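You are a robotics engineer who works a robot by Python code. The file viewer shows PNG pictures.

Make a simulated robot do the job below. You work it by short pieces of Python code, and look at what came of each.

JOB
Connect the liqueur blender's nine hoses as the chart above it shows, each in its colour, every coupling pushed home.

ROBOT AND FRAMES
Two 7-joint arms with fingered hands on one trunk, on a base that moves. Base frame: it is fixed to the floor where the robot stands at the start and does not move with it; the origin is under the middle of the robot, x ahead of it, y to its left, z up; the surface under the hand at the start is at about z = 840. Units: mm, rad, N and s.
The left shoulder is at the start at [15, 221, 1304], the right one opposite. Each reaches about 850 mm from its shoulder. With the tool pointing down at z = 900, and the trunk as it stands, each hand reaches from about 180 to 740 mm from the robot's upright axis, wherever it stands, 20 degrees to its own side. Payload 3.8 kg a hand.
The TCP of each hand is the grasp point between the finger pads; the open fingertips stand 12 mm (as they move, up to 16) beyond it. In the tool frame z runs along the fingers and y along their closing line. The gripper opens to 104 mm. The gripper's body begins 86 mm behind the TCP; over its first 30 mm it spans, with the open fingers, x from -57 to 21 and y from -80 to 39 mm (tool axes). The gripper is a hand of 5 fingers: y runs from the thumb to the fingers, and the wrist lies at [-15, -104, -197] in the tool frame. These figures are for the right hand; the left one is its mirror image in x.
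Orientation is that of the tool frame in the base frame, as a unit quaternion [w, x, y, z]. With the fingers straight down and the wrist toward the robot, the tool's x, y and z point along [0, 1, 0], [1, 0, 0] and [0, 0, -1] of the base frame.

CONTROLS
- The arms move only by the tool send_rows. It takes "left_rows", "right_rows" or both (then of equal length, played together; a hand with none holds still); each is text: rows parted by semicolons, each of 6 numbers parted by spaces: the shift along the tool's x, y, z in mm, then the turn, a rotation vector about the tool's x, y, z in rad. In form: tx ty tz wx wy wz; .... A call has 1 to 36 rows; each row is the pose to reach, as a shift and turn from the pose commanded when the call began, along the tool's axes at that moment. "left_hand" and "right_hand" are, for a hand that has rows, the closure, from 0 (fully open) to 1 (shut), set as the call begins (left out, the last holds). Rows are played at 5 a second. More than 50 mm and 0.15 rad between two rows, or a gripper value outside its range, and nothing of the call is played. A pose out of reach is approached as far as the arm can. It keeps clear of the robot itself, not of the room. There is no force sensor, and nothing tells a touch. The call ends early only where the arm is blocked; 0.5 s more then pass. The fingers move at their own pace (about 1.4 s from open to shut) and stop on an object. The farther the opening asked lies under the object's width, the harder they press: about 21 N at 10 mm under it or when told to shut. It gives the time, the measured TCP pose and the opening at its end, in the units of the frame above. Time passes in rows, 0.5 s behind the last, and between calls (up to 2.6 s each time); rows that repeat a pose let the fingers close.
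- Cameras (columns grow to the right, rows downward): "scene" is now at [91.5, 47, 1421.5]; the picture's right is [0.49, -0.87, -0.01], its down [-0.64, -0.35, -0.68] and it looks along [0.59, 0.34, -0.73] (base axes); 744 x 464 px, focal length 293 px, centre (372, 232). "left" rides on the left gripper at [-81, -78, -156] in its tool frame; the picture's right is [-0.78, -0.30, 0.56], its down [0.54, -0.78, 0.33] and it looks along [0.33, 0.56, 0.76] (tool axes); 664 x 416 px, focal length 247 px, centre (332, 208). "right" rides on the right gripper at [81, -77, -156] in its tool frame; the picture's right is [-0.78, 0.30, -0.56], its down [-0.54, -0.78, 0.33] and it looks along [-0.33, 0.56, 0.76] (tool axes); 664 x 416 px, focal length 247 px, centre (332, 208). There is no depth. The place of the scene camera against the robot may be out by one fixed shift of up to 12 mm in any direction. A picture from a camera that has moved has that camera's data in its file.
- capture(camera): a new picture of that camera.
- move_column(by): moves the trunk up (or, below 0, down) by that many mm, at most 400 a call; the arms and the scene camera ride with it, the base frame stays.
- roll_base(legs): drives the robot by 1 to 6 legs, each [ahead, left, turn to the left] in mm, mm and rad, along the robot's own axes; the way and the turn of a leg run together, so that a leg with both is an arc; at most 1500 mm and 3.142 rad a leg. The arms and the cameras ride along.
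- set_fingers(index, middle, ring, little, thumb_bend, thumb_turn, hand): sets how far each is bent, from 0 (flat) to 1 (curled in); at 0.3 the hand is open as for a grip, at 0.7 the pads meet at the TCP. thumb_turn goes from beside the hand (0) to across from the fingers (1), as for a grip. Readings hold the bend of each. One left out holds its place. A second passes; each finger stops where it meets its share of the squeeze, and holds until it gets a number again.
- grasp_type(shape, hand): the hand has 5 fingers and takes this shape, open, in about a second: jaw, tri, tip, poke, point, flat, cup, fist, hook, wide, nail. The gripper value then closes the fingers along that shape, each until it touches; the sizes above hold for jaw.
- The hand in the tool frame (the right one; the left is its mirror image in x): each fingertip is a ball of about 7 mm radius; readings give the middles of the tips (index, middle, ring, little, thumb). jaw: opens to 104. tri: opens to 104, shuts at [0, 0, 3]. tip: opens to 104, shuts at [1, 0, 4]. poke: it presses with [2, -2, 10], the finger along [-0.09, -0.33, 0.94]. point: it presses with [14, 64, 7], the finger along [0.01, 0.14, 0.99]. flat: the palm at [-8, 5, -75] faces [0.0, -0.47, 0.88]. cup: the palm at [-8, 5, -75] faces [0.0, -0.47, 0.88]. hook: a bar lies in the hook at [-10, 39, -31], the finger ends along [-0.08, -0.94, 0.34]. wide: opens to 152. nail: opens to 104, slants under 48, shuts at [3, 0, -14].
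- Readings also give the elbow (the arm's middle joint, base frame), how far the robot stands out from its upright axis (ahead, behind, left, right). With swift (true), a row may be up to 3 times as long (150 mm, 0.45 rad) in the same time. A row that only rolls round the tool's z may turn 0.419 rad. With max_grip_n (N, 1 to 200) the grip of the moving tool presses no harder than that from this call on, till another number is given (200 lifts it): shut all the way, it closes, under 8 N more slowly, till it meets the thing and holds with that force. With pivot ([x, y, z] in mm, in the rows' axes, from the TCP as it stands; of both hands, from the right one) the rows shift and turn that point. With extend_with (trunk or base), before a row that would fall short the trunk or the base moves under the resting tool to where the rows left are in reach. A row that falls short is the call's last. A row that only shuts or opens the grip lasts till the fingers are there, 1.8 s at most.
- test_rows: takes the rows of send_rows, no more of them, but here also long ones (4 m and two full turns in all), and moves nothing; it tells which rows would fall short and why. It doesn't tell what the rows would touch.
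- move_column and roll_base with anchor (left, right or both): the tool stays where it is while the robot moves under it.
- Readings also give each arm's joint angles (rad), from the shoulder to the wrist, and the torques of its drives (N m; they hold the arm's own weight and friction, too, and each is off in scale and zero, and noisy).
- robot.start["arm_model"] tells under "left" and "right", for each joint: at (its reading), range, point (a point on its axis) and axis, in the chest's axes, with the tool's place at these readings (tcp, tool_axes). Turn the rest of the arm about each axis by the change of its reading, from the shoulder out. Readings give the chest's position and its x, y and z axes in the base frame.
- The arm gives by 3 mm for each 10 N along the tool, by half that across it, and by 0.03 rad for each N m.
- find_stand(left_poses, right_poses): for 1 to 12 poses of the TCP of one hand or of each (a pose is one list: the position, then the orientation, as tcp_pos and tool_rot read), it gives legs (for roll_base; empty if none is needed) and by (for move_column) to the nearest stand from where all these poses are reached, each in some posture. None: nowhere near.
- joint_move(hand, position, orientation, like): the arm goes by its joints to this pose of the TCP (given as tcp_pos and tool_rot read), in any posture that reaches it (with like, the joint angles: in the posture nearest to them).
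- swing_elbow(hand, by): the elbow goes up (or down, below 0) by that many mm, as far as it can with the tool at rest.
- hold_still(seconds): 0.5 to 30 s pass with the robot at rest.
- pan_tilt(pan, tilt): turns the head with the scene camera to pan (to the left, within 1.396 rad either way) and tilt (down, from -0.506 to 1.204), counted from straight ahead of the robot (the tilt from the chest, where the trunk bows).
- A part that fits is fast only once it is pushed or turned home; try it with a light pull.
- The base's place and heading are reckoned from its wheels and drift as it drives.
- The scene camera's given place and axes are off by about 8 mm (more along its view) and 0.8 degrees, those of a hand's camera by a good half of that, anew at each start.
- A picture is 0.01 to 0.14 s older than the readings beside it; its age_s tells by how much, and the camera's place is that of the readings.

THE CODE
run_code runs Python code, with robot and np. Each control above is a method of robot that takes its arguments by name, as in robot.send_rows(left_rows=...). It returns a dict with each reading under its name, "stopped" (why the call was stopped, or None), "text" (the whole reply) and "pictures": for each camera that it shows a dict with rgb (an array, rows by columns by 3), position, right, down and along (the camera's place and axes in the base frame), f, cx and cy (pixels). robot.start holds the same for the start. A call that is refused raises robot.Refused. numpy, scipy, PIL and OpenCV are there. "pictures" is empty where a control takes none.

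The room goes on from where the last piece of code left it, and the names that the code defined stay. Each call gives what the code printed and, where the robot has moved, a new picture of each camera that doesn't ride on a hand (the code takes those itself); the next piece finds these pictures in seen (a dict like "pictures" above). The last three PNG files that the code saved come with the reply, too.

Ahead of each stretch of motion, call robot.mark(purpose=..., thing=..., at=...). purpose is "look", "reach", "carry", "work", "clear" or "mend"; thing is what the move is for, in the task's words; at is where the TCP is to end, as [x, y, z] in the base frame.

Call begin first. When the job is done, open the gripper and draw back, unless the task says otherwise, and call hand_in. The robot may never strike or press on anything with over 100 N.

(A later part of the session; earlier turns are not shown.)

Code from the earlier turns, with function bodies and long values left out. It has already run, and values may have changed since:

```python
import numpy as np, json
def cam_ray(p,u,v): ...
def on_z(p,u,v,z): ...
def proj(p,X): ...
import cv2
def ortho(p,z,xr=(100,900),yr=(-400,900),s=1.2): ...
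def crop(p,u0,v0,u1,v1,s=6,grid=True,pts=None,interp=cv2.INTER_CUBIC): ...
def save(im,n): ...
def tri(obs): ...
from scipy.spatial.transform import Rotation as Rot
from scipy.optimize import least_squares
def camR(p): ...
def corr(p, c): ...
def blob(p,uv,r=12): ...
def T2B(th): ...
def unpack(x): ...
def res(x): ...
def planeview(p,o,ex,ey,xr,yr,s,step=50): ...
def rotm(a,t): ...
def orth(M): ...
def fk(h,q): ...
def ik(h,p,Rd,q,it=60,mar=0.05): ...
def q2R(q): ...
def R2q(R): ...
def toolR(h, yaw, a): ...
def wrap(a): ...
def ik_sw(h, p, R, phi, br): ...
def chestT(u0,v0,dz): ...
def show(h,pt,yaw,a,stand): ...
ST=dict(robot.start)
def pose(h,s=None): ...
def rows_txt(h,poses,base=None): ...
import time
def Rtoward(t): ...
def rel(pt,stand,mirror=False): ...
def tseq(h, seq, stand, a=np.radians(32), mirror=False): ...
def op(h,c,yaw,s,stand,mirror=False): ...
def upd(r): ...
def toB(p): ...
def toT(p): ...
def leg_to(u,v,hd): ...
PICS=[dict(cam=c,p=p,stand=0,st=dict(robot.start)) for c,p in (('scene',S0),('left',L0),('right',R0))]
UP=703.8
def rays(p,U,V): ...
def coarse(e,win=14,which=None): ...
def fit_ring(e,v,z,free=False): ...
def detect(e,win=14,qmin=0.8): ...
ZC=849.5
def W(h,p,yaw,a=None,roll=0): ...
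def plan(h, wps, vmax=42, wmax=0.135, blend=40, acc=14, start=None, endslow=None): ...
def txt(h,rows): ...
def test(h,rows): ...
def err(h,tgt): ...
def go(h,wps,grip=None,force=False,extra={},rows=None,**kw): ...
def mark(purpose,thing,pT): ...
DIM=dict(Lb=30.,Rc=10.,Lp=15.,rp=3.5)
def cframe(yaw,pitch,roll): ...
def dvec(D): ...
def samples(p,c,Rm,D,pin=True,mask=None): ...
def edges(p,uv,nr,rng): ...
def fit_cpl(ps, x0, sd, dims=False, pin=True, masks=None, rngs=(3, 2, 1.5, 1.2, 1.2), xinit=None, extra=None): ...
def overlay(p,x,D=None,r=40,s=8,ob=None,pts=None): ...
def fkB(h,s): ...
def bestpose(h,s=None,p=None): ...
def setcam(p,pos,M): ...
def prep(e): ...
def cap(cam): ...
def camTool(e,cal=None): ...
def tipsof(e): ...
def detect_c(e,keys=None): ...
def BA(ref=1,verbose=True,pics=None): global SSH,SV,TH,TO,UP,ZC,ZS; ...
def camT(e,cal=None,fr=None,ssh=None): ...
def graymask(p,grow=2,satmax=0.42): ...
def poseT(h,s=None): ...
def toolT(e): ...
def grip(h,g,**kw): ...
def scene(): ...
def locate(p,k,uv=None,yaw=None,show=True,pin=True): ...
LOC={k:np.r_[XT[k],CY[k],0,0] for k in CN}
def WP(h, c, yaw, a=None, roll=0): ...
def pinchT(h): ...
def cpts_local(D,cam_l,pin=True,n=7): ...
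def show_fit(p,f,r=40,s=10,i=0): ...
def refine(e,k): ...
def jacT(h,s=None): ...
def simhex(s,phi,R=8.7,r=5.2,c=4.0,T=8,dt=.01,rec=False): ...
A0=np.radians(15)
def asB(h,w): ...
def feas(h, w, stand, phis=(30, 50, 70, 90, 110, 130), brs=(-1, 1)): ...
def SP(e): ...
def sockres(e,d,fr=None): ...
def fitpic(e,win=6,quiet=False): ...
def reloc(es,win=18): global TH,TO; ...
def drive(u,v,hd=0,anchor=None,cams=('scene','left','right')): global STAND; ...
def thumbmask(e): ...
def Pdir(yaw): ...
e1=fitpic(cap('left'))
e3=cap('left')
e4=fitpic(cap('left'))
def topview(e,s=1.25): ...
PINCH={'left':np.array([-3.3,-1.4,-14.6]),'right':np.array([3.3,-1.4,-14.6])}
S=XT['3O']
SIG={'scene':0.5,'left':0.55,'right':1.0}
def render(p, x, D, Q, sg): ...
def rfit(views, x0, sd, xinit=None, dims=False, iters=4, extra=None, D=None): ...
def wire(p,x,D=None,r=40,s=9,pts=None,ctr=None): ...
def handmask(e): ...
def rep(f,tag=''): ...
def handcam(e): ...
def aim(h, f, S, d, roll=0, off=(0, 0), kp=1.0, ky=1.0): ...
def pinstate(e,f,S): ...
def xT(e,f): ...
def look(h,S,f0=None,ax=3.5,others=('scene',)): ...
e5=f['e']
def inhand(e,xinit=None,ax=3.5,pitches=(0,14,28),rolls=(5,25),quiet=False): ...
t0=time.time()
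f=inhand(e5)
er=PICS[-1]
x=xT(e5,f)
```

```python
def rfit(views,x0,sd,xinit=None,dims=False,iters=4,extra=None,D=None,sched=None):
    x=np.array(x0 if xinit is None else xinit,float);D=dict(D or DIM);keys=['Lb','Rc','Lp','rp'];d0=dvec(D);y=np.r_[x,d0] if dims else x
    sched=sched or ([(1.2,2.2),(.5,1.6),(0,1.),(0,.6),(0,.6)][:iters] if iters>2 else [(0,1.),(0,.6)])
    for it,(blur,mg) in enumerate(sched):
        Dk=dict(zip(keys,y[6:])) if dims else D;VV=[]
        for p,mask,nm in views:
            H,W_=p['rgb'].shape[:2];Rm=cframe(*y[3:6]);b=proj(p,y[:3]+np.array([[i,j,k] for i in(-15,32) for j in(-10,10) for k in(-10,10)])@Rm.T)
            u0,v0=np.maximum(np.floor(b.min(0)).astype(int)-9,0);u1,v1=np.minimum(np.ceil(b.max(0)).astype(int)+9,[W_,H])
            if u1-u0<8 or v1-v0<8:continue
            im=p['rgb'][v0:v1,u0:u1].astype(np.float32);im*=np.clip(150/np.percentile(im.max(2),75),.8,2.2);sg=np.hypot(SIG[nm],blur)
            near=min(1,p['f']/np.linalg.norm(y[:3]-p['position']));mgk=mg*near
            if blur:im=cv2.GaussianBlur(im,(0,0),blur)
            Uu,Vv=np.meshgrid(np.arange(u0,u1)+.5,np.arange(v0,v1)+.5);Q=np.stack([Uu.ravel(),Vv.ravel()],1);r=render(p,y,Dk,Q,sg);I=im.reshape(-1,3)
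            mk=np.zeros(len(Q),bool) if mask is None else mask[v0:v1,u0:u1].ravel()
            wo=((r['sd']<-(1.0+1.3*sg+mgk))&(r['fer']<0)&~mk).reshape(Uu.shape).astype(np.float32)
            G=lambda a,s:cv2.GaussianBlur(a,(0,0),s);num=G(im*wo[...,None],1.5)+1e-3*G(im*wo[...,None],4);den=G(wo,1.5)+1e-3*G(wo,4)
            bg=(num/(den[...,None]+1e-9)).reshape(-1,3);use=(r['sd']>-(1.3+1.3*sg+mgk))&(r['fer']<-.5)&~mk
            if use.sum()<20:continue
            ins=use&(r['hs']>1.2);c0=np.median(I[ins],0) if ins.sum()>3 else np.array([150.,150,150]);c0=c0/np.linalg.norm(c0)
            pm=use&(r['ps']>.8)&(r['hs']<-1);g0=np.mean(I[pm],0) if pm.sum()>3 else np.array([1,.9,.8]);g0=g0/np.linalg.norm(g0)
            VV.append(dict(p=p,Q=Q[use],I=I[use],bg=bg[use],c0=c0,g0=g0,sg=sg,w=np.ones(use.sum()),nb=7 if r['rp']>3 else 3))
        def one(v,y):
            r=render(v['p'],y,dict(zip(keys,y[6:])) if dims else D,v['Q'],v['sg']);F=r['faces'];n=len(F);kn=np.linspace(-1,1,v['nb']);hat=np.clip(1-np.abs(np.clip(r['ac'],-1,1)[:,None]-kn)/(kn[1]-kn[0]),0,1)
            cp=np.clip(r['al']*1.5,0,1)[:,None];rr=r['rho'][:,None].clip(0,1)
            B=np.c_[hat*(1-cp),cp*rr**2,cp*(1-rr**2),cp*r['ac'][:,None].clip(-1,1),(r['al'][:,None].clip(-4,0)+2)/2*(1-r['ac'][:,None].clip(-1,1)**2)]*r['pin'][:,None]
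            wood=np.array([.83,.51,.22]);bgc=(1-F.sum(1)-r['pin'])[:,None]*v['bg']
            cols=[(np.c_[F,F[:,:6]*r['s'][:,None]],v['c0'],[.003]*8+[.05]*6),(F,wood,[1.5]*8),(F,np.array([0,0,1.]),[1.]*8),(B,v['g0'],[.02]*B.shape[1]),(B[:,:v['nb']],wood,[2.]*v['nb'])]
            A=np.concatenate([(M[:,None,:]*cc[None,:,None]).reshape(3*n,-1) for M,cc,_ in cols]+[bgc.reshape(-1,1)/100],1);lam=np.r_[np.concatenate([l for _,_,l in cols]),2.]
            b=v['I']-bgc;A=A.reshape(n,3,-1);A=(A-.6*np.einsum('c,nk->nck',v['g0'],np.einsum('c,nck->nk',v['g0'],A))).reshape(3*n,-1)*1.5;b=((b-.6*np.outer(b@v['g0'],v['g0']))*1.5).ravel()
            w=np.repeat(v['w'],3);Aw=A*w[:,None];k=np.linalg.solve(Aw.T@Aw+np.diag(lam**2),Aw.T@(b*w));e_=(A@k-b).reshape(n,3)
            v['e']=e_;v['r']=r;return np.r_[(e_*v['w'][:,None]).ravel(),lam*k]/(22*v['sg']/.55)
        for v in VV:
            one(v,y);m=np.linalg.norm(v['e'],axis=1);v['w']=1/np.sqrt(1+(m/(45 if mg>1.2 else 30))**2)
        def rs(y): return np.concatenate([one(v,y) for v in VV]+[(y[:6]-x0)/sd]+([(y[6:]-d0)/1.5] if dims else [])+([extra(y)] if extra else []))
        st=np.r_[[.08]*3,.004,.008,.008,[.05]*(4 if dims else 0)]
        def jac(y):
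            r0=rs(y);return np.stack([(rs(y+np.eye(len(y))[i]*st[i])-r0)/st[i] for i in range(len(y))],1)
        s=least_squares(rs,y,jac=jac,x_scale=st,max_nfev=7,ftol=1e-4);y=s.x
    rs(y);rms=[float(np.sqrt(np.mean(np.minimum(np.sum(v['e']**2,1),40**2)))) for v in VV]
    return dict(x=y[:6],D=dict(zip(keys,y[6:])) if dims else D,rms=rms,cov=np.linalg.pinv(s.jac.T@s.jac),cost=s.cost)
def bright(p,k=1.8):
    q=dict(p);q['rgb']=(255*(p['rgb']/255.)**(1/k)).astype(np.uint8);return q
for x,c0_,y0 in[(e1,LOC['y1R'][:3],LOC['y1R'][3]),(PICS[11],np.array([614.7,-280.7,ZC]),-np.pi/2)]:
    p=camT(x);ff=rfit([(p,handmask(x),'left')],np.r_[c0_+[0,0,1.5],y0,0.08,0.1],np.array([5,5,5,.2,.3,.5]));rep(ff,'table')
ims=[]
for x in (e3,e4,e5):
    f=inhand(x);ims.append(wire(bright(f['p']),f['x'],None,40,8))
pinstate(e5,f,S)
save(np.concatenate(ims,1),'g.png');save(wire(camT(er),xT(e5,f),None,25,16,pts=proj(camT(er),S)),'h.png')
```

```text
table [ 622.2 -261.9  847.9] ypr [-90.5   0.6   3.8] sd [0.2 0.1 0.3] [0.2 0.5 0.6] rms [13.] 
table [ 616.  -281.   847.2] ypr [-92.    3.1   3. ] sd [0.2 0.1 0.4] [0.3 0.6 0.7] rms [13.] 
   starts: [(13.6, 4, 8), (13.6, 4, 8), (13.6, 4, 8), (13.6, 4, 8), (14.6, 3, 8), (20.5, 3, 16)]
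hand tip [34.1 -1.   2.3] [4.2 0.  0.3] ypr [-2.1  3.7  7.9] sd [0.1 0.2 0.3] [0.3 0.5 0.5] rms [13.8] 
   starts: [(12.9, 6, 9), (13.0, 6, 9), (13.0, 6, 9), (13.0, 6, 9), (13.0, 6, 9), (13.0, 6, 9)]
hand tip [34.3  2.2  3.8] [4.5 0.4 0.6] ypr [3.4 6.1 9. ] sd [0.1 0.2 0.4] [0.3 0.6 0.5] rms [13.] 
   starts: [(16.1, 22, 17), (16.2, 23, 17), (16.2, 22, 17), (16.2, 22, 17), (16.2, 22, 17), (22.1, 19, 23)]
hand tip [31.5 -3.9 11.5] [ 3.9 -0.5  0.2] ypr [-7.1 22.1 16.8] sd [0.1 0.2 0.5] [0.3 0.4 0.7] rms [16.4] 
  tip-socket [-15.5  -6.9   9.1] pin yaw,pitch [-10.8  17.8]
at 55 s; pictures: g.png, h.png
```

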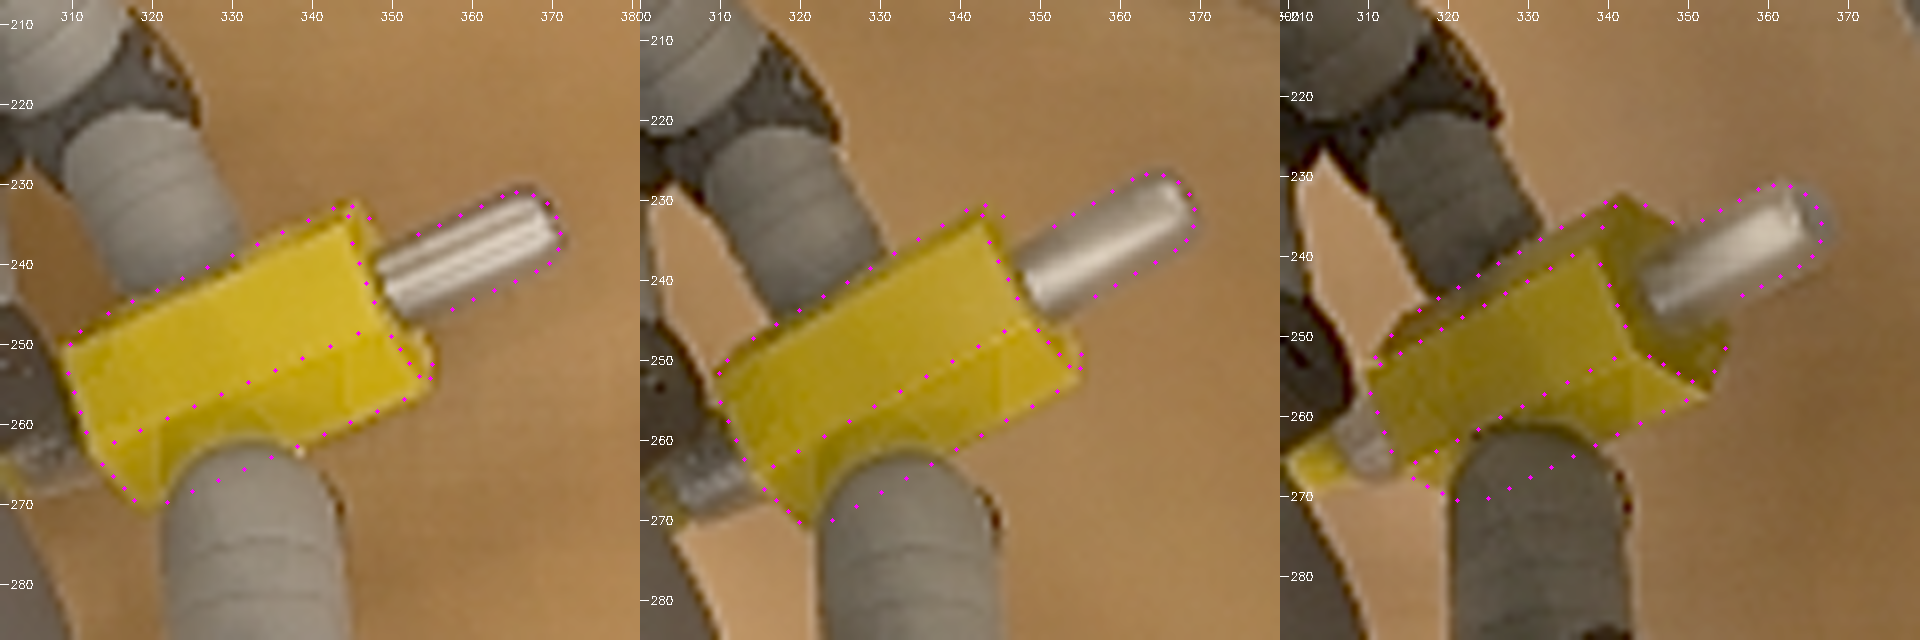

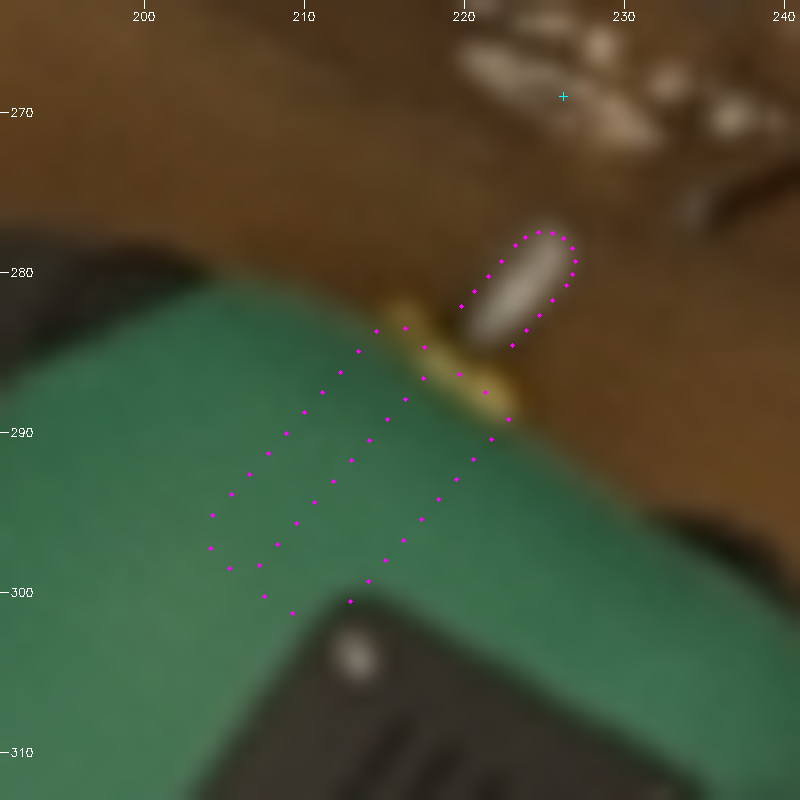

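```python
def Ghand(h,yaw,tilt,roll=0):
    # level frame of the hand in the world: heading, lean (deg), thumb-up roll
    return T2B(np.radians(yaw))@rotm([1,0,0],np.radians(-roll if h=='left' else roll))@rotm([0,-1,0],np.radians(tilt)-A0)
def handang(h,R=None):
    R=poseT(h)[1] if R is None else R;a=Rot.from_matrix(R@toolR(h,0,A0).T).as_euler('ZXY');return np.degrees([a[0],A0-a[2],-a[1] if h=='left' else a[1]])
def ball(f): return f['x'][:3]+cframe(*f['x'][3:])[:,0]*26.5
def at_ball(h,f,pt,G):
    R=G@toolR(h,0,A0);return np.array(pt)-G@ball(f)-R@PINCH[h],R
def at_pinch(h,pt,G):
    R=G@toolR(h,0,A0);return np.array(pt)-R@PINCH[h],R
def pinstate(e,f,S):
    h=e['cam'];P,R=toolT(e);G=R@toolR(h,0,A0).T;b=P+R@PINCH[h]+G@ball(f)+[3.5,0,0];d=G@cframe(*f['x'][3:])[:,0]
    print('  tip-socket',(b-S).round(1),'pin yaw,pitch',np.degrees([np.arctan2(d[1],d[0]),np.arcsin(d[2])]).round(1),'pinch-socket',(P+R@PINCH[h]-S).round(1),'hand',handang(h,R).round(1));return b-S
def boxmask(e):
    # pixels where the boxes hide what is before the panel
    p=camT(e);U,V=np.meshgrid(np.arange(664)+.5,np.arange(416)+.5);d=rays(p,U,V);o=p['position'];top=987 if -170<o[1]<490 else 1022
    t=(top-o[2])/np.minimum(d[...,2],-1e-3);return (o[0]+t*d[...,0]>UP-1)&(o[0]>UP-3)
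_hm=handmask
def look(h,S,f0=None,ax=3.5,others=('scene',),name='k.png',**kw):
    global handmask
    e=fitpic(cap(h));bm=boxmask(e);handmask=lambda x:_hm(x)|bm
    try:f=inhand(e,None if f0 is None else f0['x'],ax,quiet=True,**kw)
    finally:handmask=_hm
    f['d']=pinstate(e,f,S);f['e']=e;x=xT(e,f);p=camT(e)
    ims=[wire(bright(p,1.5),x,None,40,8,pts=proj(p,S))]
    for o in others:
        eo=fitpic(cap(o),8,True);po=camT(eo);ims.append(wire(bright(po,1.3),x,None,20,16,pts=proj(po,S)))
    save(np.concatenate(ims,1),name);return f
print(handang('left'))
G=Ghand('left',4,12)
go('left',[at_ball('left',f,S-[6.5,0,0],G)],vmax=8,acc=4)
f=look('left',S,f,others=('right',),pitches=(20,),rolls=(20,))
```

```text
[-3.9826657  10.59020283  0.31714503]
left 4 rows; err [0.5 2.3 0. ] [-0.12 -0.04 -0.06] width 10.4 q [ 1.34 -0.19 -1.46  0.65  0.7  -1.83  2.52] elbow [ 387.   70. 1114.]
  no sockets
hand tip [32.2 -2.  10.3] [ 4.1  0.2 -0.1] ypr [-4.6 20.2 16.6] sd [0.6 0.7 1.4] [3.  3.9 1.9] rms [16.7] 
  tip-socket [-2.1  3.1 -1.1] pin yaw,pitch [-0.6 17.2] pinch-socket [-35.    2.9  -8.6] hand [ 3.9 12.   0.1]
at 57 s; pictures: scene, k.png
```

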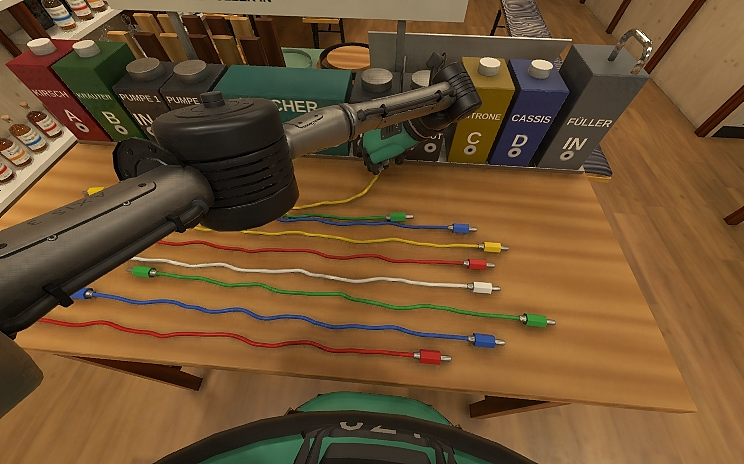

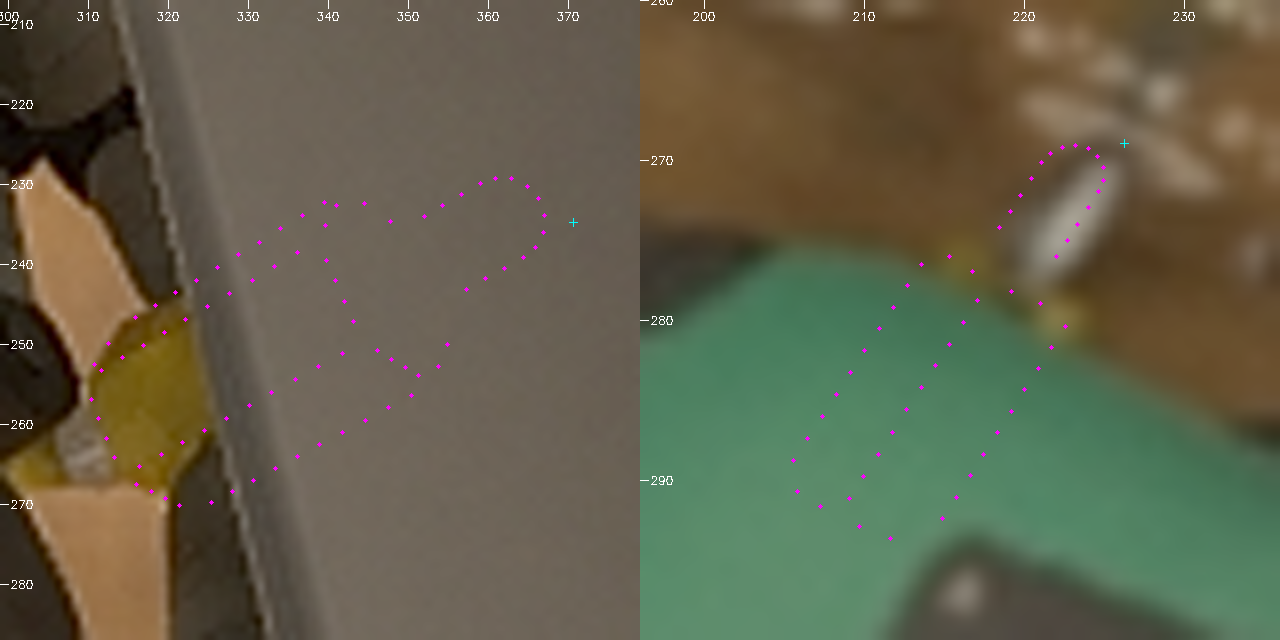

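```python
def wrench(h,s1,s0):
    J,_=jacT(h,s1);dt=np.array(s1[h+'_joint torques'])-np.array(s0[h+'_joint torques']);w=np.array([.5,.5,1,1,3,3,3.])
    return np.linalg.lstsq(J.T*w[:,None],dt*w,rcond=None)[0].round(1)
s0=dict(ST);pc=pinchT('left');mark('work','yellow coupling into PUMPE 3 OUT',S-[18,0,0])
go('left',[at_pinch('left',pc+[3,-1.2,0.3],Ghand('left',3,12)),at_pinch('left',pc+[8,-1.5,1.5],Ghand('left',2,13))],vmax=3,acc=2,blend=0)
e=cap('left');print('pinch-socket',(pinchT('left')-S).round(1),'force',wrench('left',ST,s0),ST['left_fingertips'][0],ST['left_fingertips'][4])
er=fitpic(cap('right'),8,True);pr=camT(er)
save(np.concatenate([crop(bright(e['p'],1.5),280,210,360,290,8),crop(bright(pr,1.3),200,255,240,295,16,pts=proj(pr,S))],1),'k.png')
```

```text
left 4 rows; err [-2.8 -1.3 -0.8] [-0.04  0.21  0.25] width 10.3 q [ 1.34 -0.2  -1.47  0.63  0.69 -1.8   2.5 ] elbow [ 388.   66. 1113.]
pinch-socket [-29.6  -0.5  -7.8] force [ 4.3 -0.2  0.1] [-3.2, 11.5, -12.6] [-1.7, -15.1, -15.2]
at 58 s; pictures: scene, k.png
```

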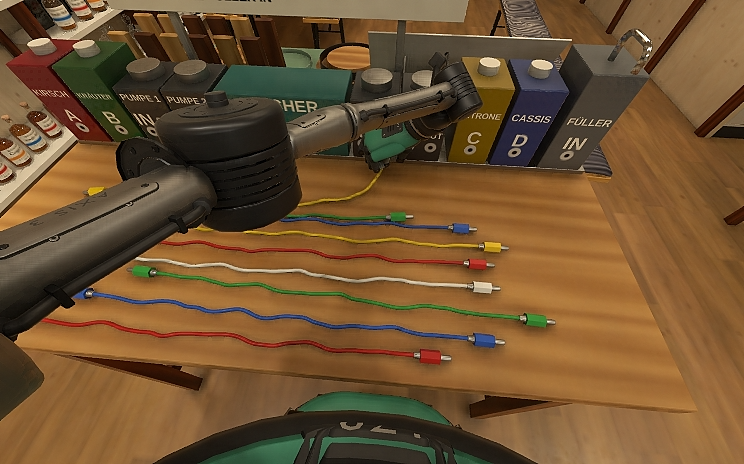

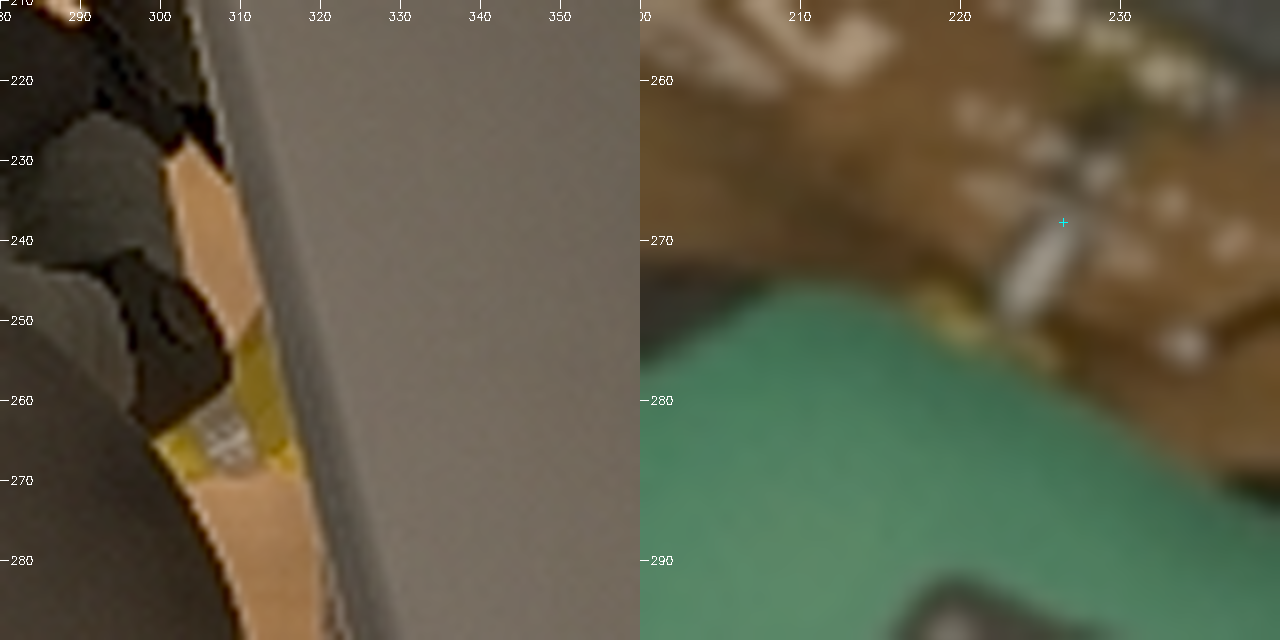

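```python
s1=dict(ST);G=Ghand('left',1,13)
go('left',None,rows=[at_pinch('left',S+d,G) for d in([-29.3,0,-5.5],[-28.5,0,-3],[-27,0,-0.5],[-25,0,0.8],[-23,0,1])])
def peek(h,S,s0,o):
    e=cap(h);print('pinch-socket',(pinchT(h)-S).round(1),'force',wrench(h,ST,s0),ST[h+'_fingertips'][0],ST[h+'_fingertips'][4])
    er=fitpic(cap(o),8,True);pr=camT(er);q=proj(pr,S-[8,0,0]);u0=280 if h=='left' else 304
    save(np.concatenate([crop(bright(e['p'],1.5),u0,210,u0+80,290,8),crop(bright(pr,1.3),int(q[0])-20,int(q[1])-20,int(q[0])+20,int(q[1])+20,16,pts=proj(pr,S))],1),'k.png');return e
e=peek('left',S,s0,'right')
```

```text
left 5 rows; err [1.2 0.4 0.7] [-0.08 -0.31 -0.01] width 8.8 q [ 1.36 -0.2  -1.46  0.63  0.68 -1.79  2.48] elbow [ 389.   69. 1121.]
pinch-socket [-22.   -0.5   1.5] force [ 3.4 -0.8  1.3] [-4.3, 11.1, -13.2] [-3.0, -14.4, -15.1]
at 59 s; pictures: scene, k.png
```

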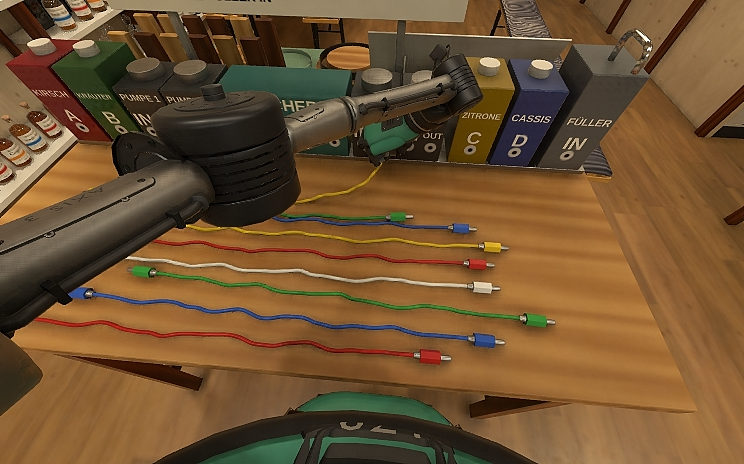

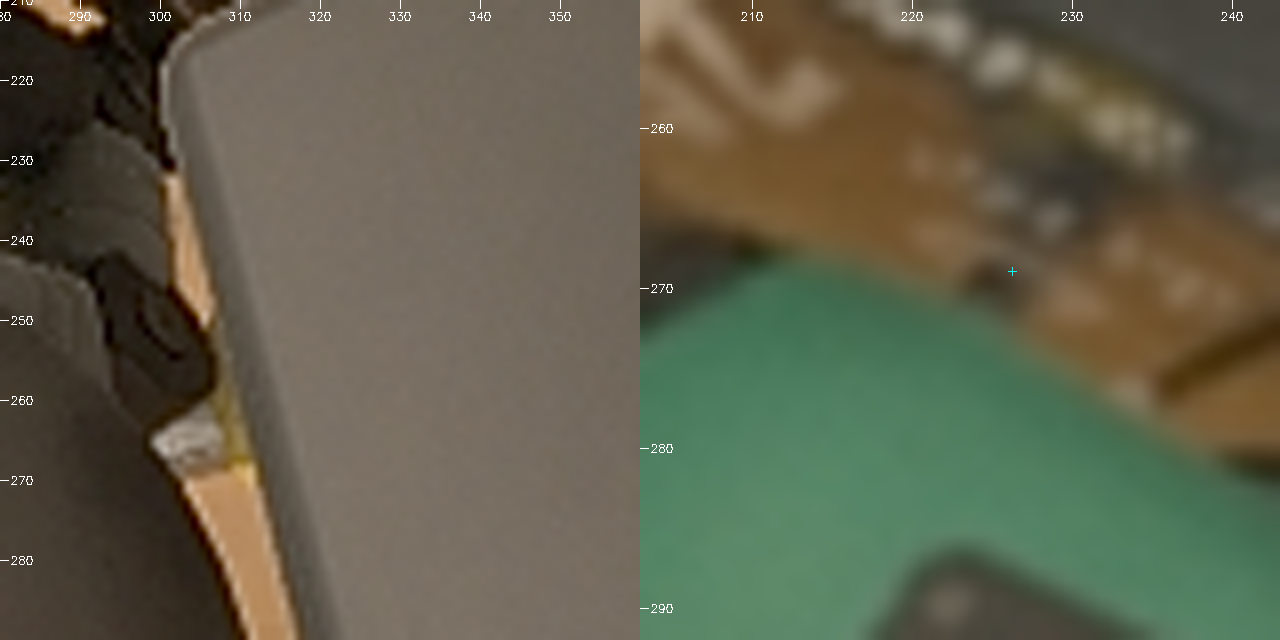

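```python
go('left',None,rows=[at_pinch('left',S+d,G) for d in([-22,-0.3,1],[-22,-0.3,.7],[-22,-0.3,.7],[-20.5,-.3,.5],[-19,-.3,.5],[-17.5,-.3,.5],[-16,-.3,.5])],grip=1.0,extra={'max_grip_n':14})
e=peek('left',S,s0,'right')
```

```text
left 7 rows; err [-1.8  1.   0.1] [ 0.4  -0.18 -0.45] width 8.1 q [ 1.36 -0.23 -1.47  0.57  0.68 -1.76  2.44] elbow [ 385.   58. 1120.]
pinch-socket [-18.    0.1   0.8] force [12.4  1.1  2.7] [-3.2, 10.1, -14.6] [-0.8, -12.6, -15.9]
at 61 s; pictures: scene, k.png
```

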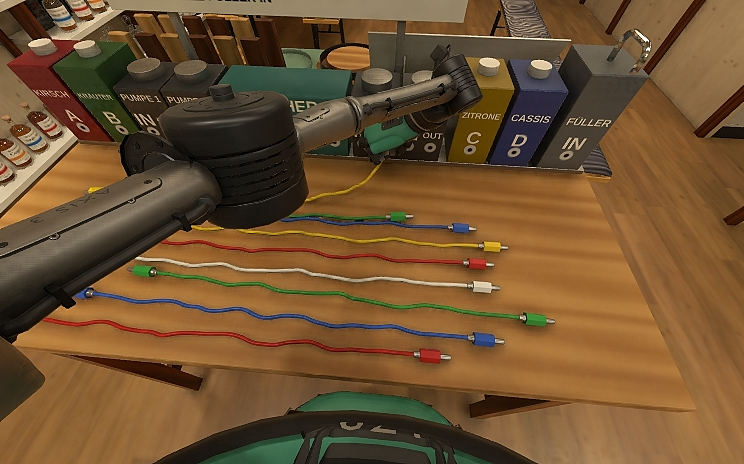

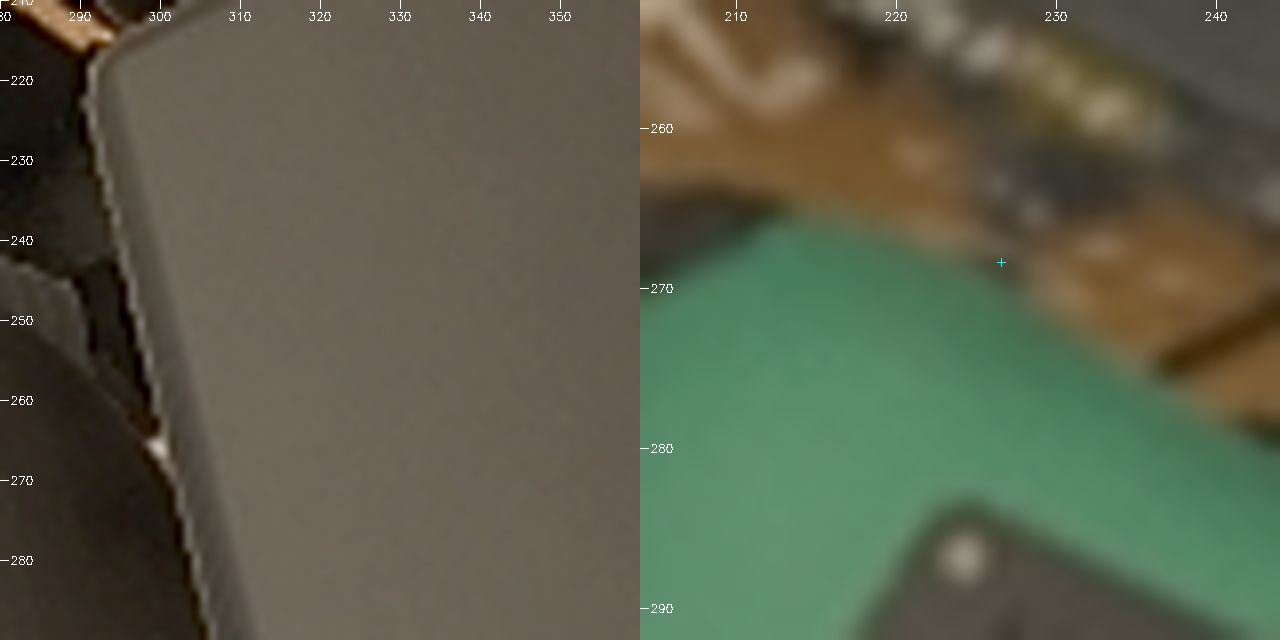

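```python
pc=pinchT('left')
go('left',None,rows=[at_pinch('left',pc+[0,0,-.1*i],Ghand('left',1-i*.2,13+i*2.6)) for i in range(1,7)])
print('force',wrench('left',ST,s0),ST['left_fingertips'])
f2=look('left',S,None,others=('right',),pitches=(-14,),rolls=(10,25))
save(crop(bright(f2['e']['p'],1.5),270,190,400,310,10),'m.png')
```

```text
left 6 rows; err [ 0.1  0.6 -0.7] [0.07 0.55 0.13] width 8.1 q [ 1.32 -0.06 -1.56  0.94  0.57 -1.76  2.74] elbow [ 393.  107. 1105.]
force [11.2  0.5  4.8] [[-3.2, 9.9, -12.8], [8.1, -3.2, -57.4], [26.1, -4.6, -64.1], [36.7, -5.6, -69.3], [-1.4, -13.1, -15.2]]
  no sockets
hand tip [32.  -7.  12.2] [5.5 0.1 0. ] ypr [-15.   23.9  27.2] sd [0.2 0.3 0.7] [0.4 0.6 0.7] rms [27.1] 
  tip-socket [11.5 -6.1 16.1] pin yaw,pitch [-17.3  36.4] pinch-socket [-17.7   0.1  -0.9] hand [-0.1 28.  -0.1]
at 63 s; pictures: scene, k.png, m.png
```

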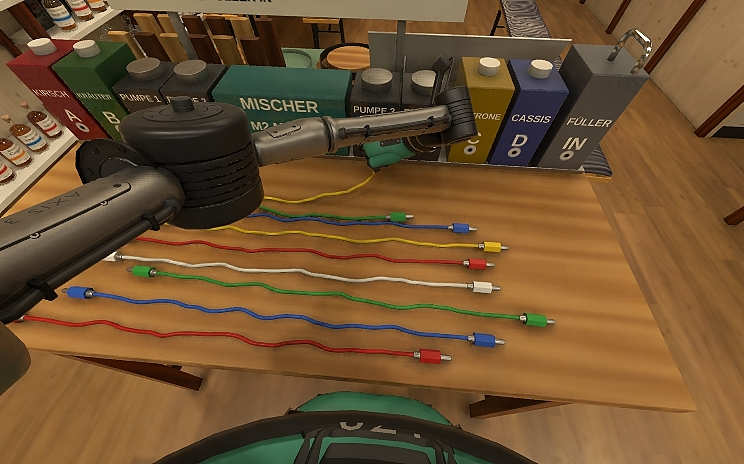

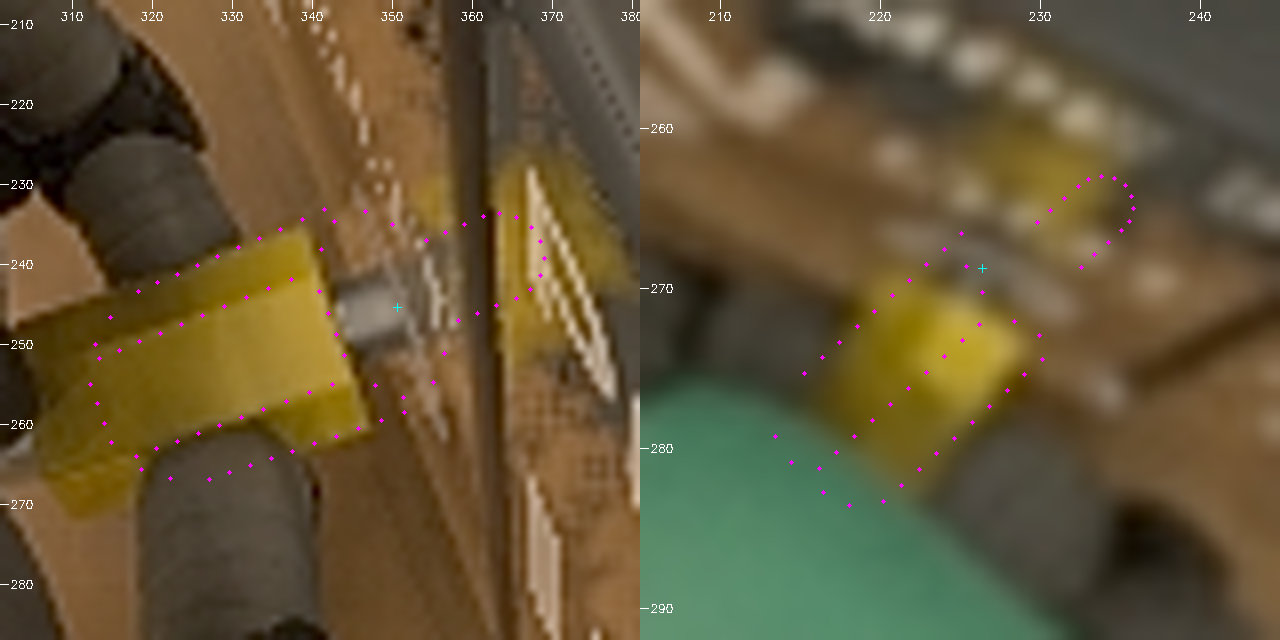

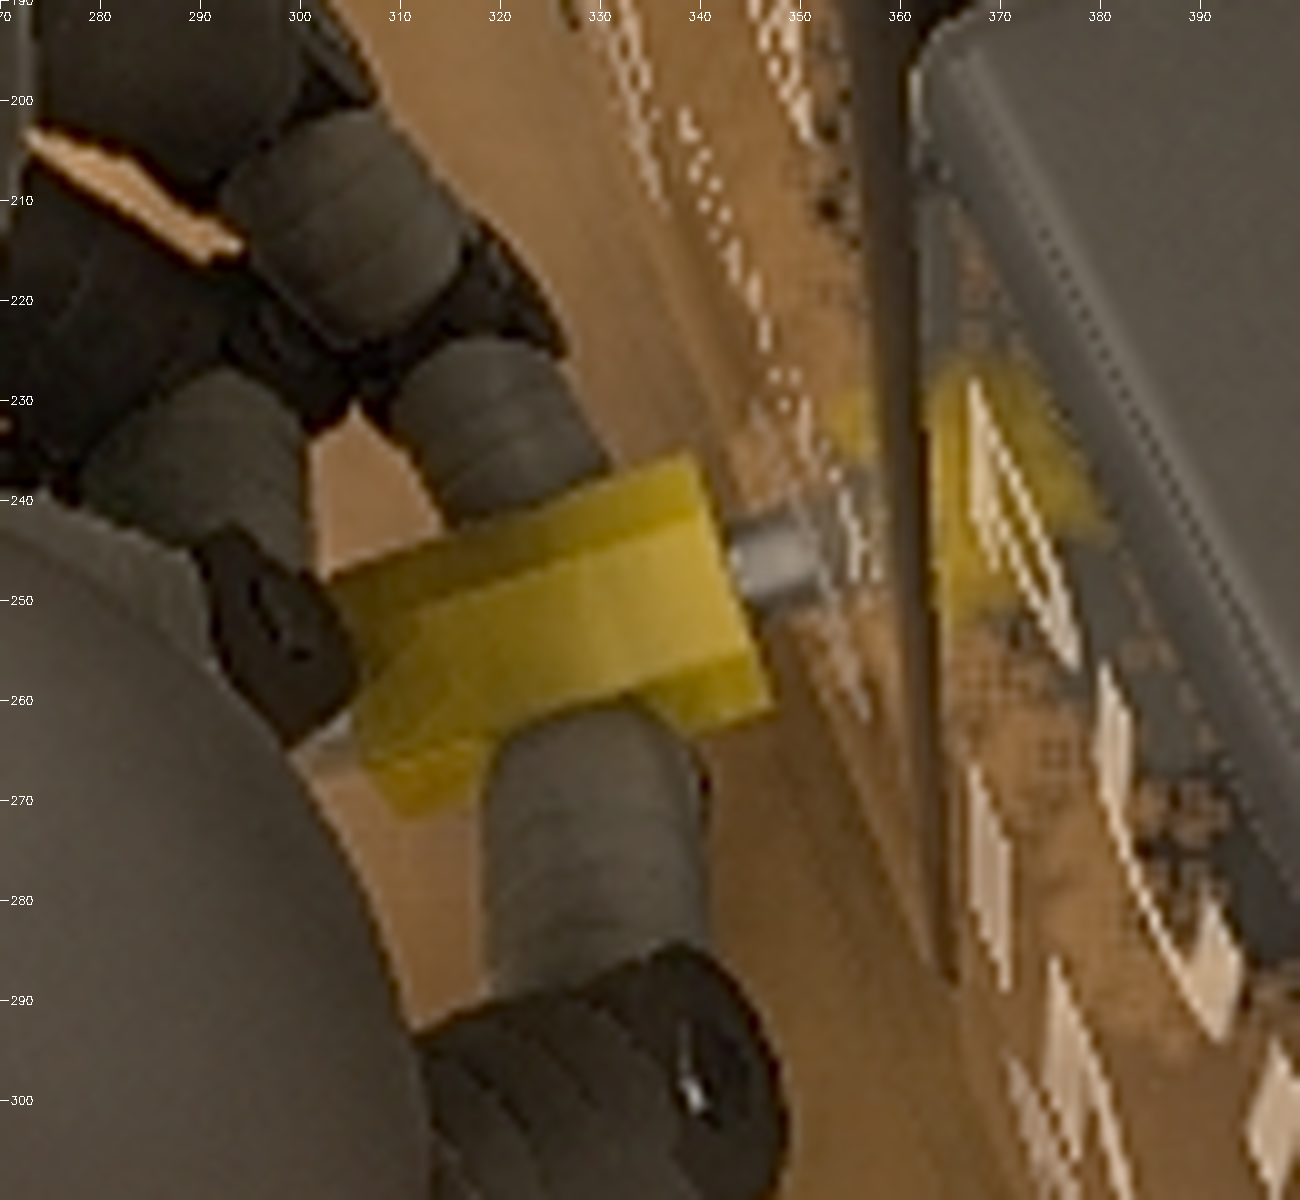

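```python
pc=pinchT('left');G=Ghand('left',0,28)
go('left',None,rows=[at_pinch('left',pc+[d,0,0.6*min(d,2)],G) for d in(0,0,0,0,2,4.5,7)],grip=1.0,extra={'max_grip_n':200})
e=cap('left');print('pinch-socket',(pinchT('left')-S).round(1),'force',wrench('left',ST,s0),ST['left_fingertips'])
save(crop(bright(e['p'],1.5),270,190,400,310,10),'m.png')
```

```text
left 7 rows; err [-1.4 -0.2 -0. ] [ 0.07 -0.37  0.18] width 7.5 q [ 1.32 -0.08 -1.55  0.89  0.57 -1.74  2.73] elbow [ 391.  102. 1103.]
pinch-socket [-12.2  -0.6  -0. ] force [13.2  2.   5.5] [[-4.5, 10.1, -13.3], [7.9, -2.7, -59.1], [26.1, -4.6, -64.1], [36.7, -5.6, -69.3], [-1.0, -12.5, -16.2]]
at 64 s; pictures: scene, m.png
```

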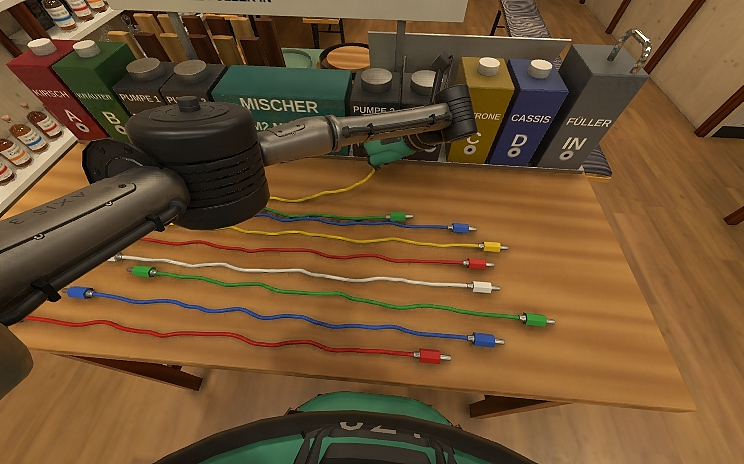

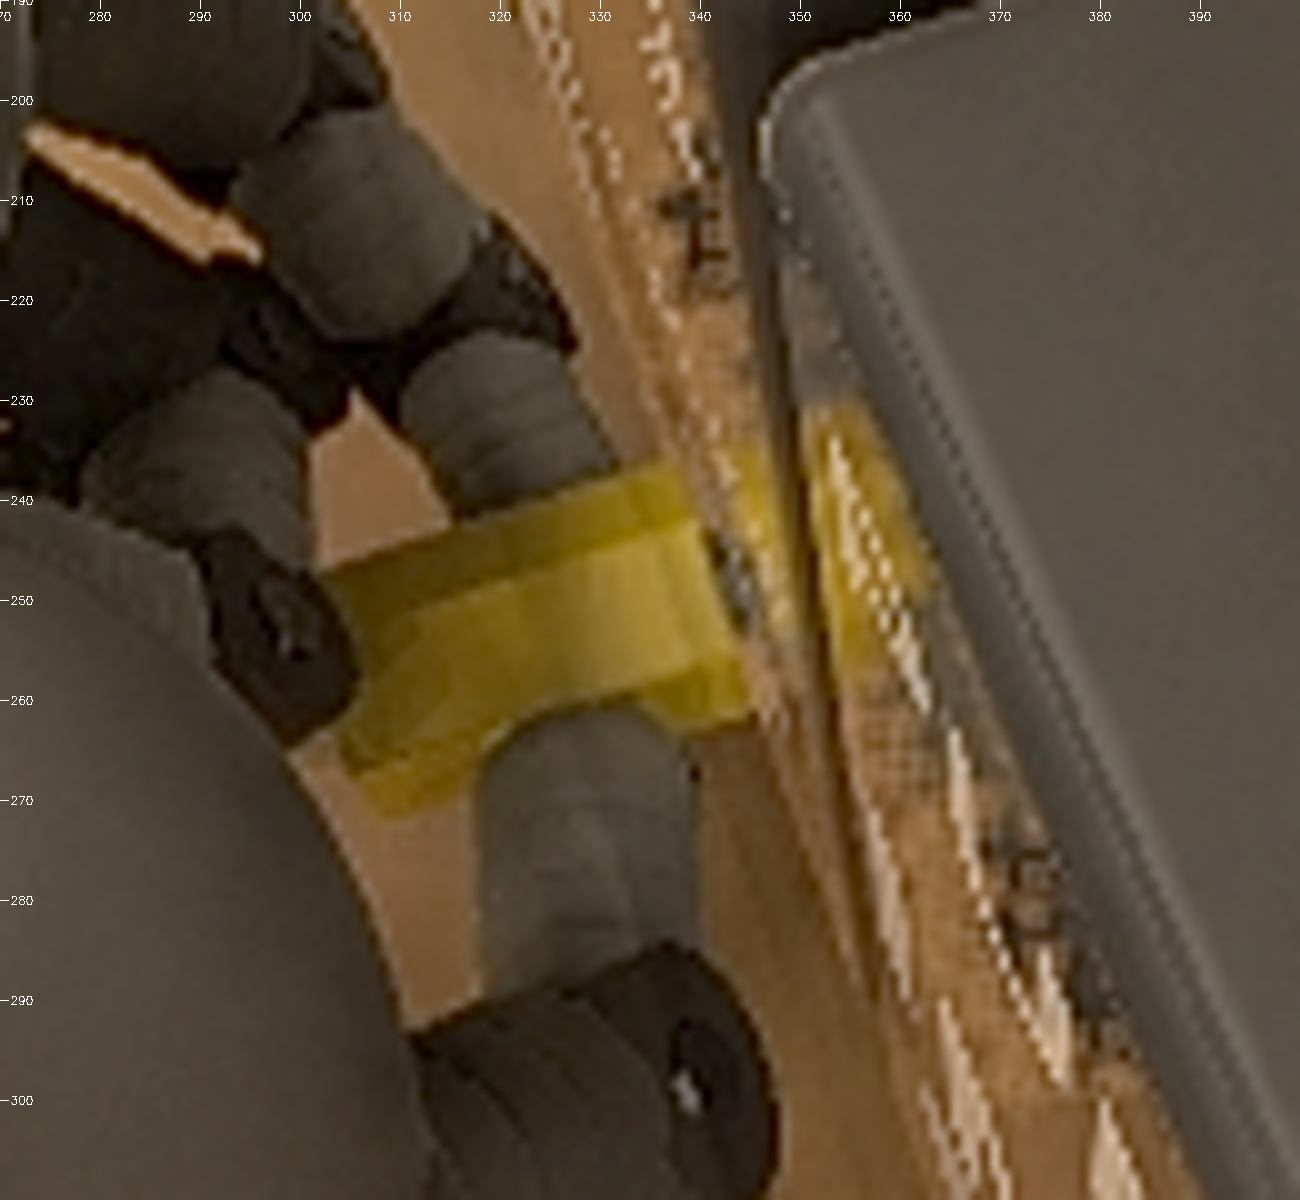

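```python
pc=pinchT('left')
go('left',None,rows=[at_pinch('left',pc+[d,0,0],G) for d in(1.3,2.6)])
e=cap('left');print('pinch-socket',(pinchT('left')-S).round(1),'force',wrench('left',ST,s0),ST['left_fingertips'])
save(crop(bright(e['p'],1.5),290,215,370,290,12),'m.png')
```

```text
left 2 rows; err [-0.3  1.3  0.2] [-0.28  0.08 -0.07] width 7.3 q [ 1.32 -0.08 -1.55  0.88  0.57 -1.73  2.72] elbow [ 391.  102. 1103.]
pinch-socket [-10.2  -0.1  -0.1] force [16.1 -0.2  5.8] [[-3.2, 9.7, -12.6], [7.9, -2.7, -59.1], [26.1, -4.6, -64.1], [36.7, -5.6, -69.3], [-0.6, -13.1, -15.6]]
at 65 s; pictures: scene, m.png
```

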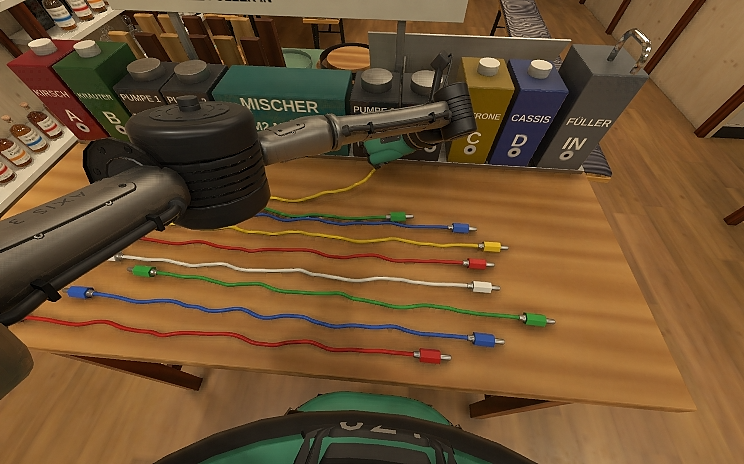

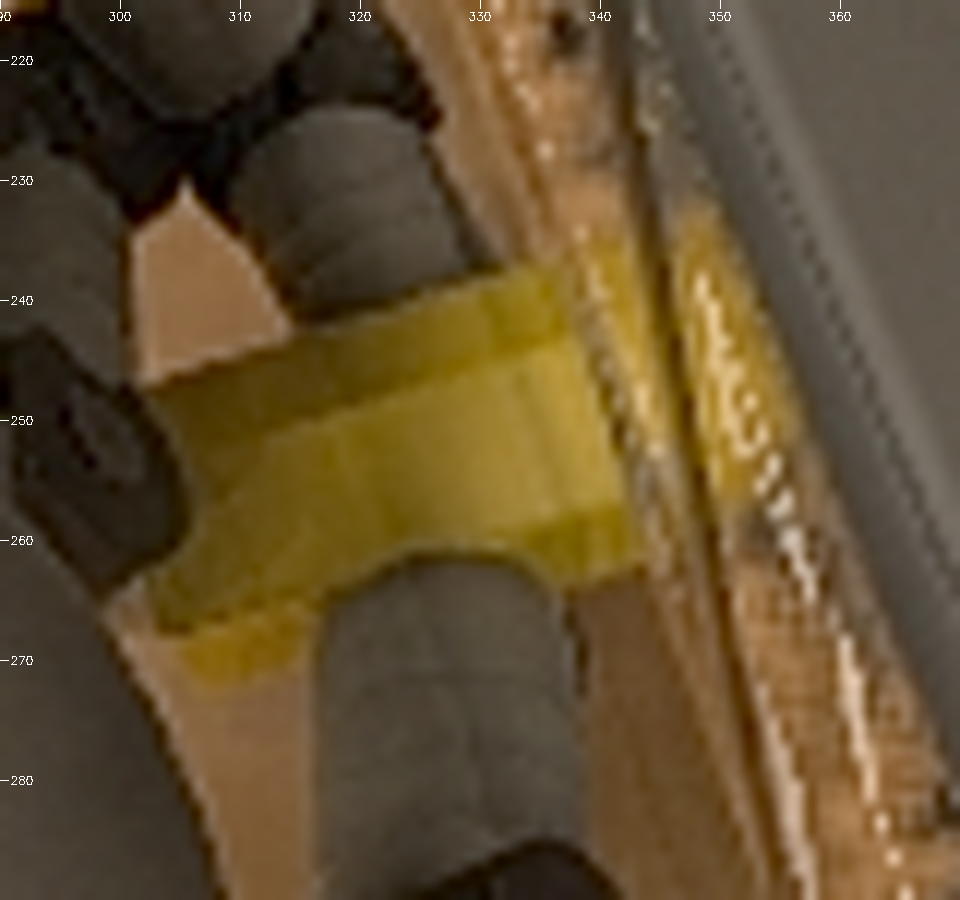

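```python
def release(h,S,G,open_=0.72,to=None,thing='coupling'):
    pc=pinchT(h);mark('clear',thing,pc+[-50,0,70])
    rows=[at_pinch(h,pc+[d,0,0],G) for d in(-2,-3.5,-4,-4)]
    rows+=plan(h,[at_pinch(h,pc+[-12,0,28],G),at_pinch(h,pc+[-55,0,65],G)]+(to or []),start=rows[-1],vmax=30,acc=8,blend=15)
    go(h,None,rows=rows,grip=open_)
release('left',S,G,thing='yellow hose at PUMPE 3 OUT')
e=fitpic(cap('left'));es=fitpic(cap('scene'),8);er=fitpic(cap('right'),8)
p=camT(e);x=np.r_[S-[14,0,0],0,0,0.4]
save(wire(bright(p,1.4),x,None,45,10,pts=proj(p,S)),'m.png');save(topview(es),'n.png')
```

```text
left 11 rows; err [5.6 1.9 2.5] [ 0.15 -0.04 -0.1 ] width 28.7 q [ 1.39  0.08 -1.49  1.3   0.62 -2.    2.8 ] elbow [ 402.  146. 1123.]
  left sockets ['MO', '3I', '4I', '4O'] rms 0.06 dp [ 0.2 -0.7  0.6] [1.  0.6 0.7]
  scene sockets ['M3', 'M4', 'MO', '4O', 'C', 'D', 'F'] rms 0.03 dp [-0.3  0.1  0. ] [-0.4  0.3 -0. ]
  right sockets ['M1', 'M2', 'M3', 'M4', 'MO', '3I', '4I', '4O', 'C'] rms 0.05 dp [-0.5 -0.2  0.4] [ 0.3 -0.2  0.7]
at 68 s; pictures: scene, m.png, n.png
```

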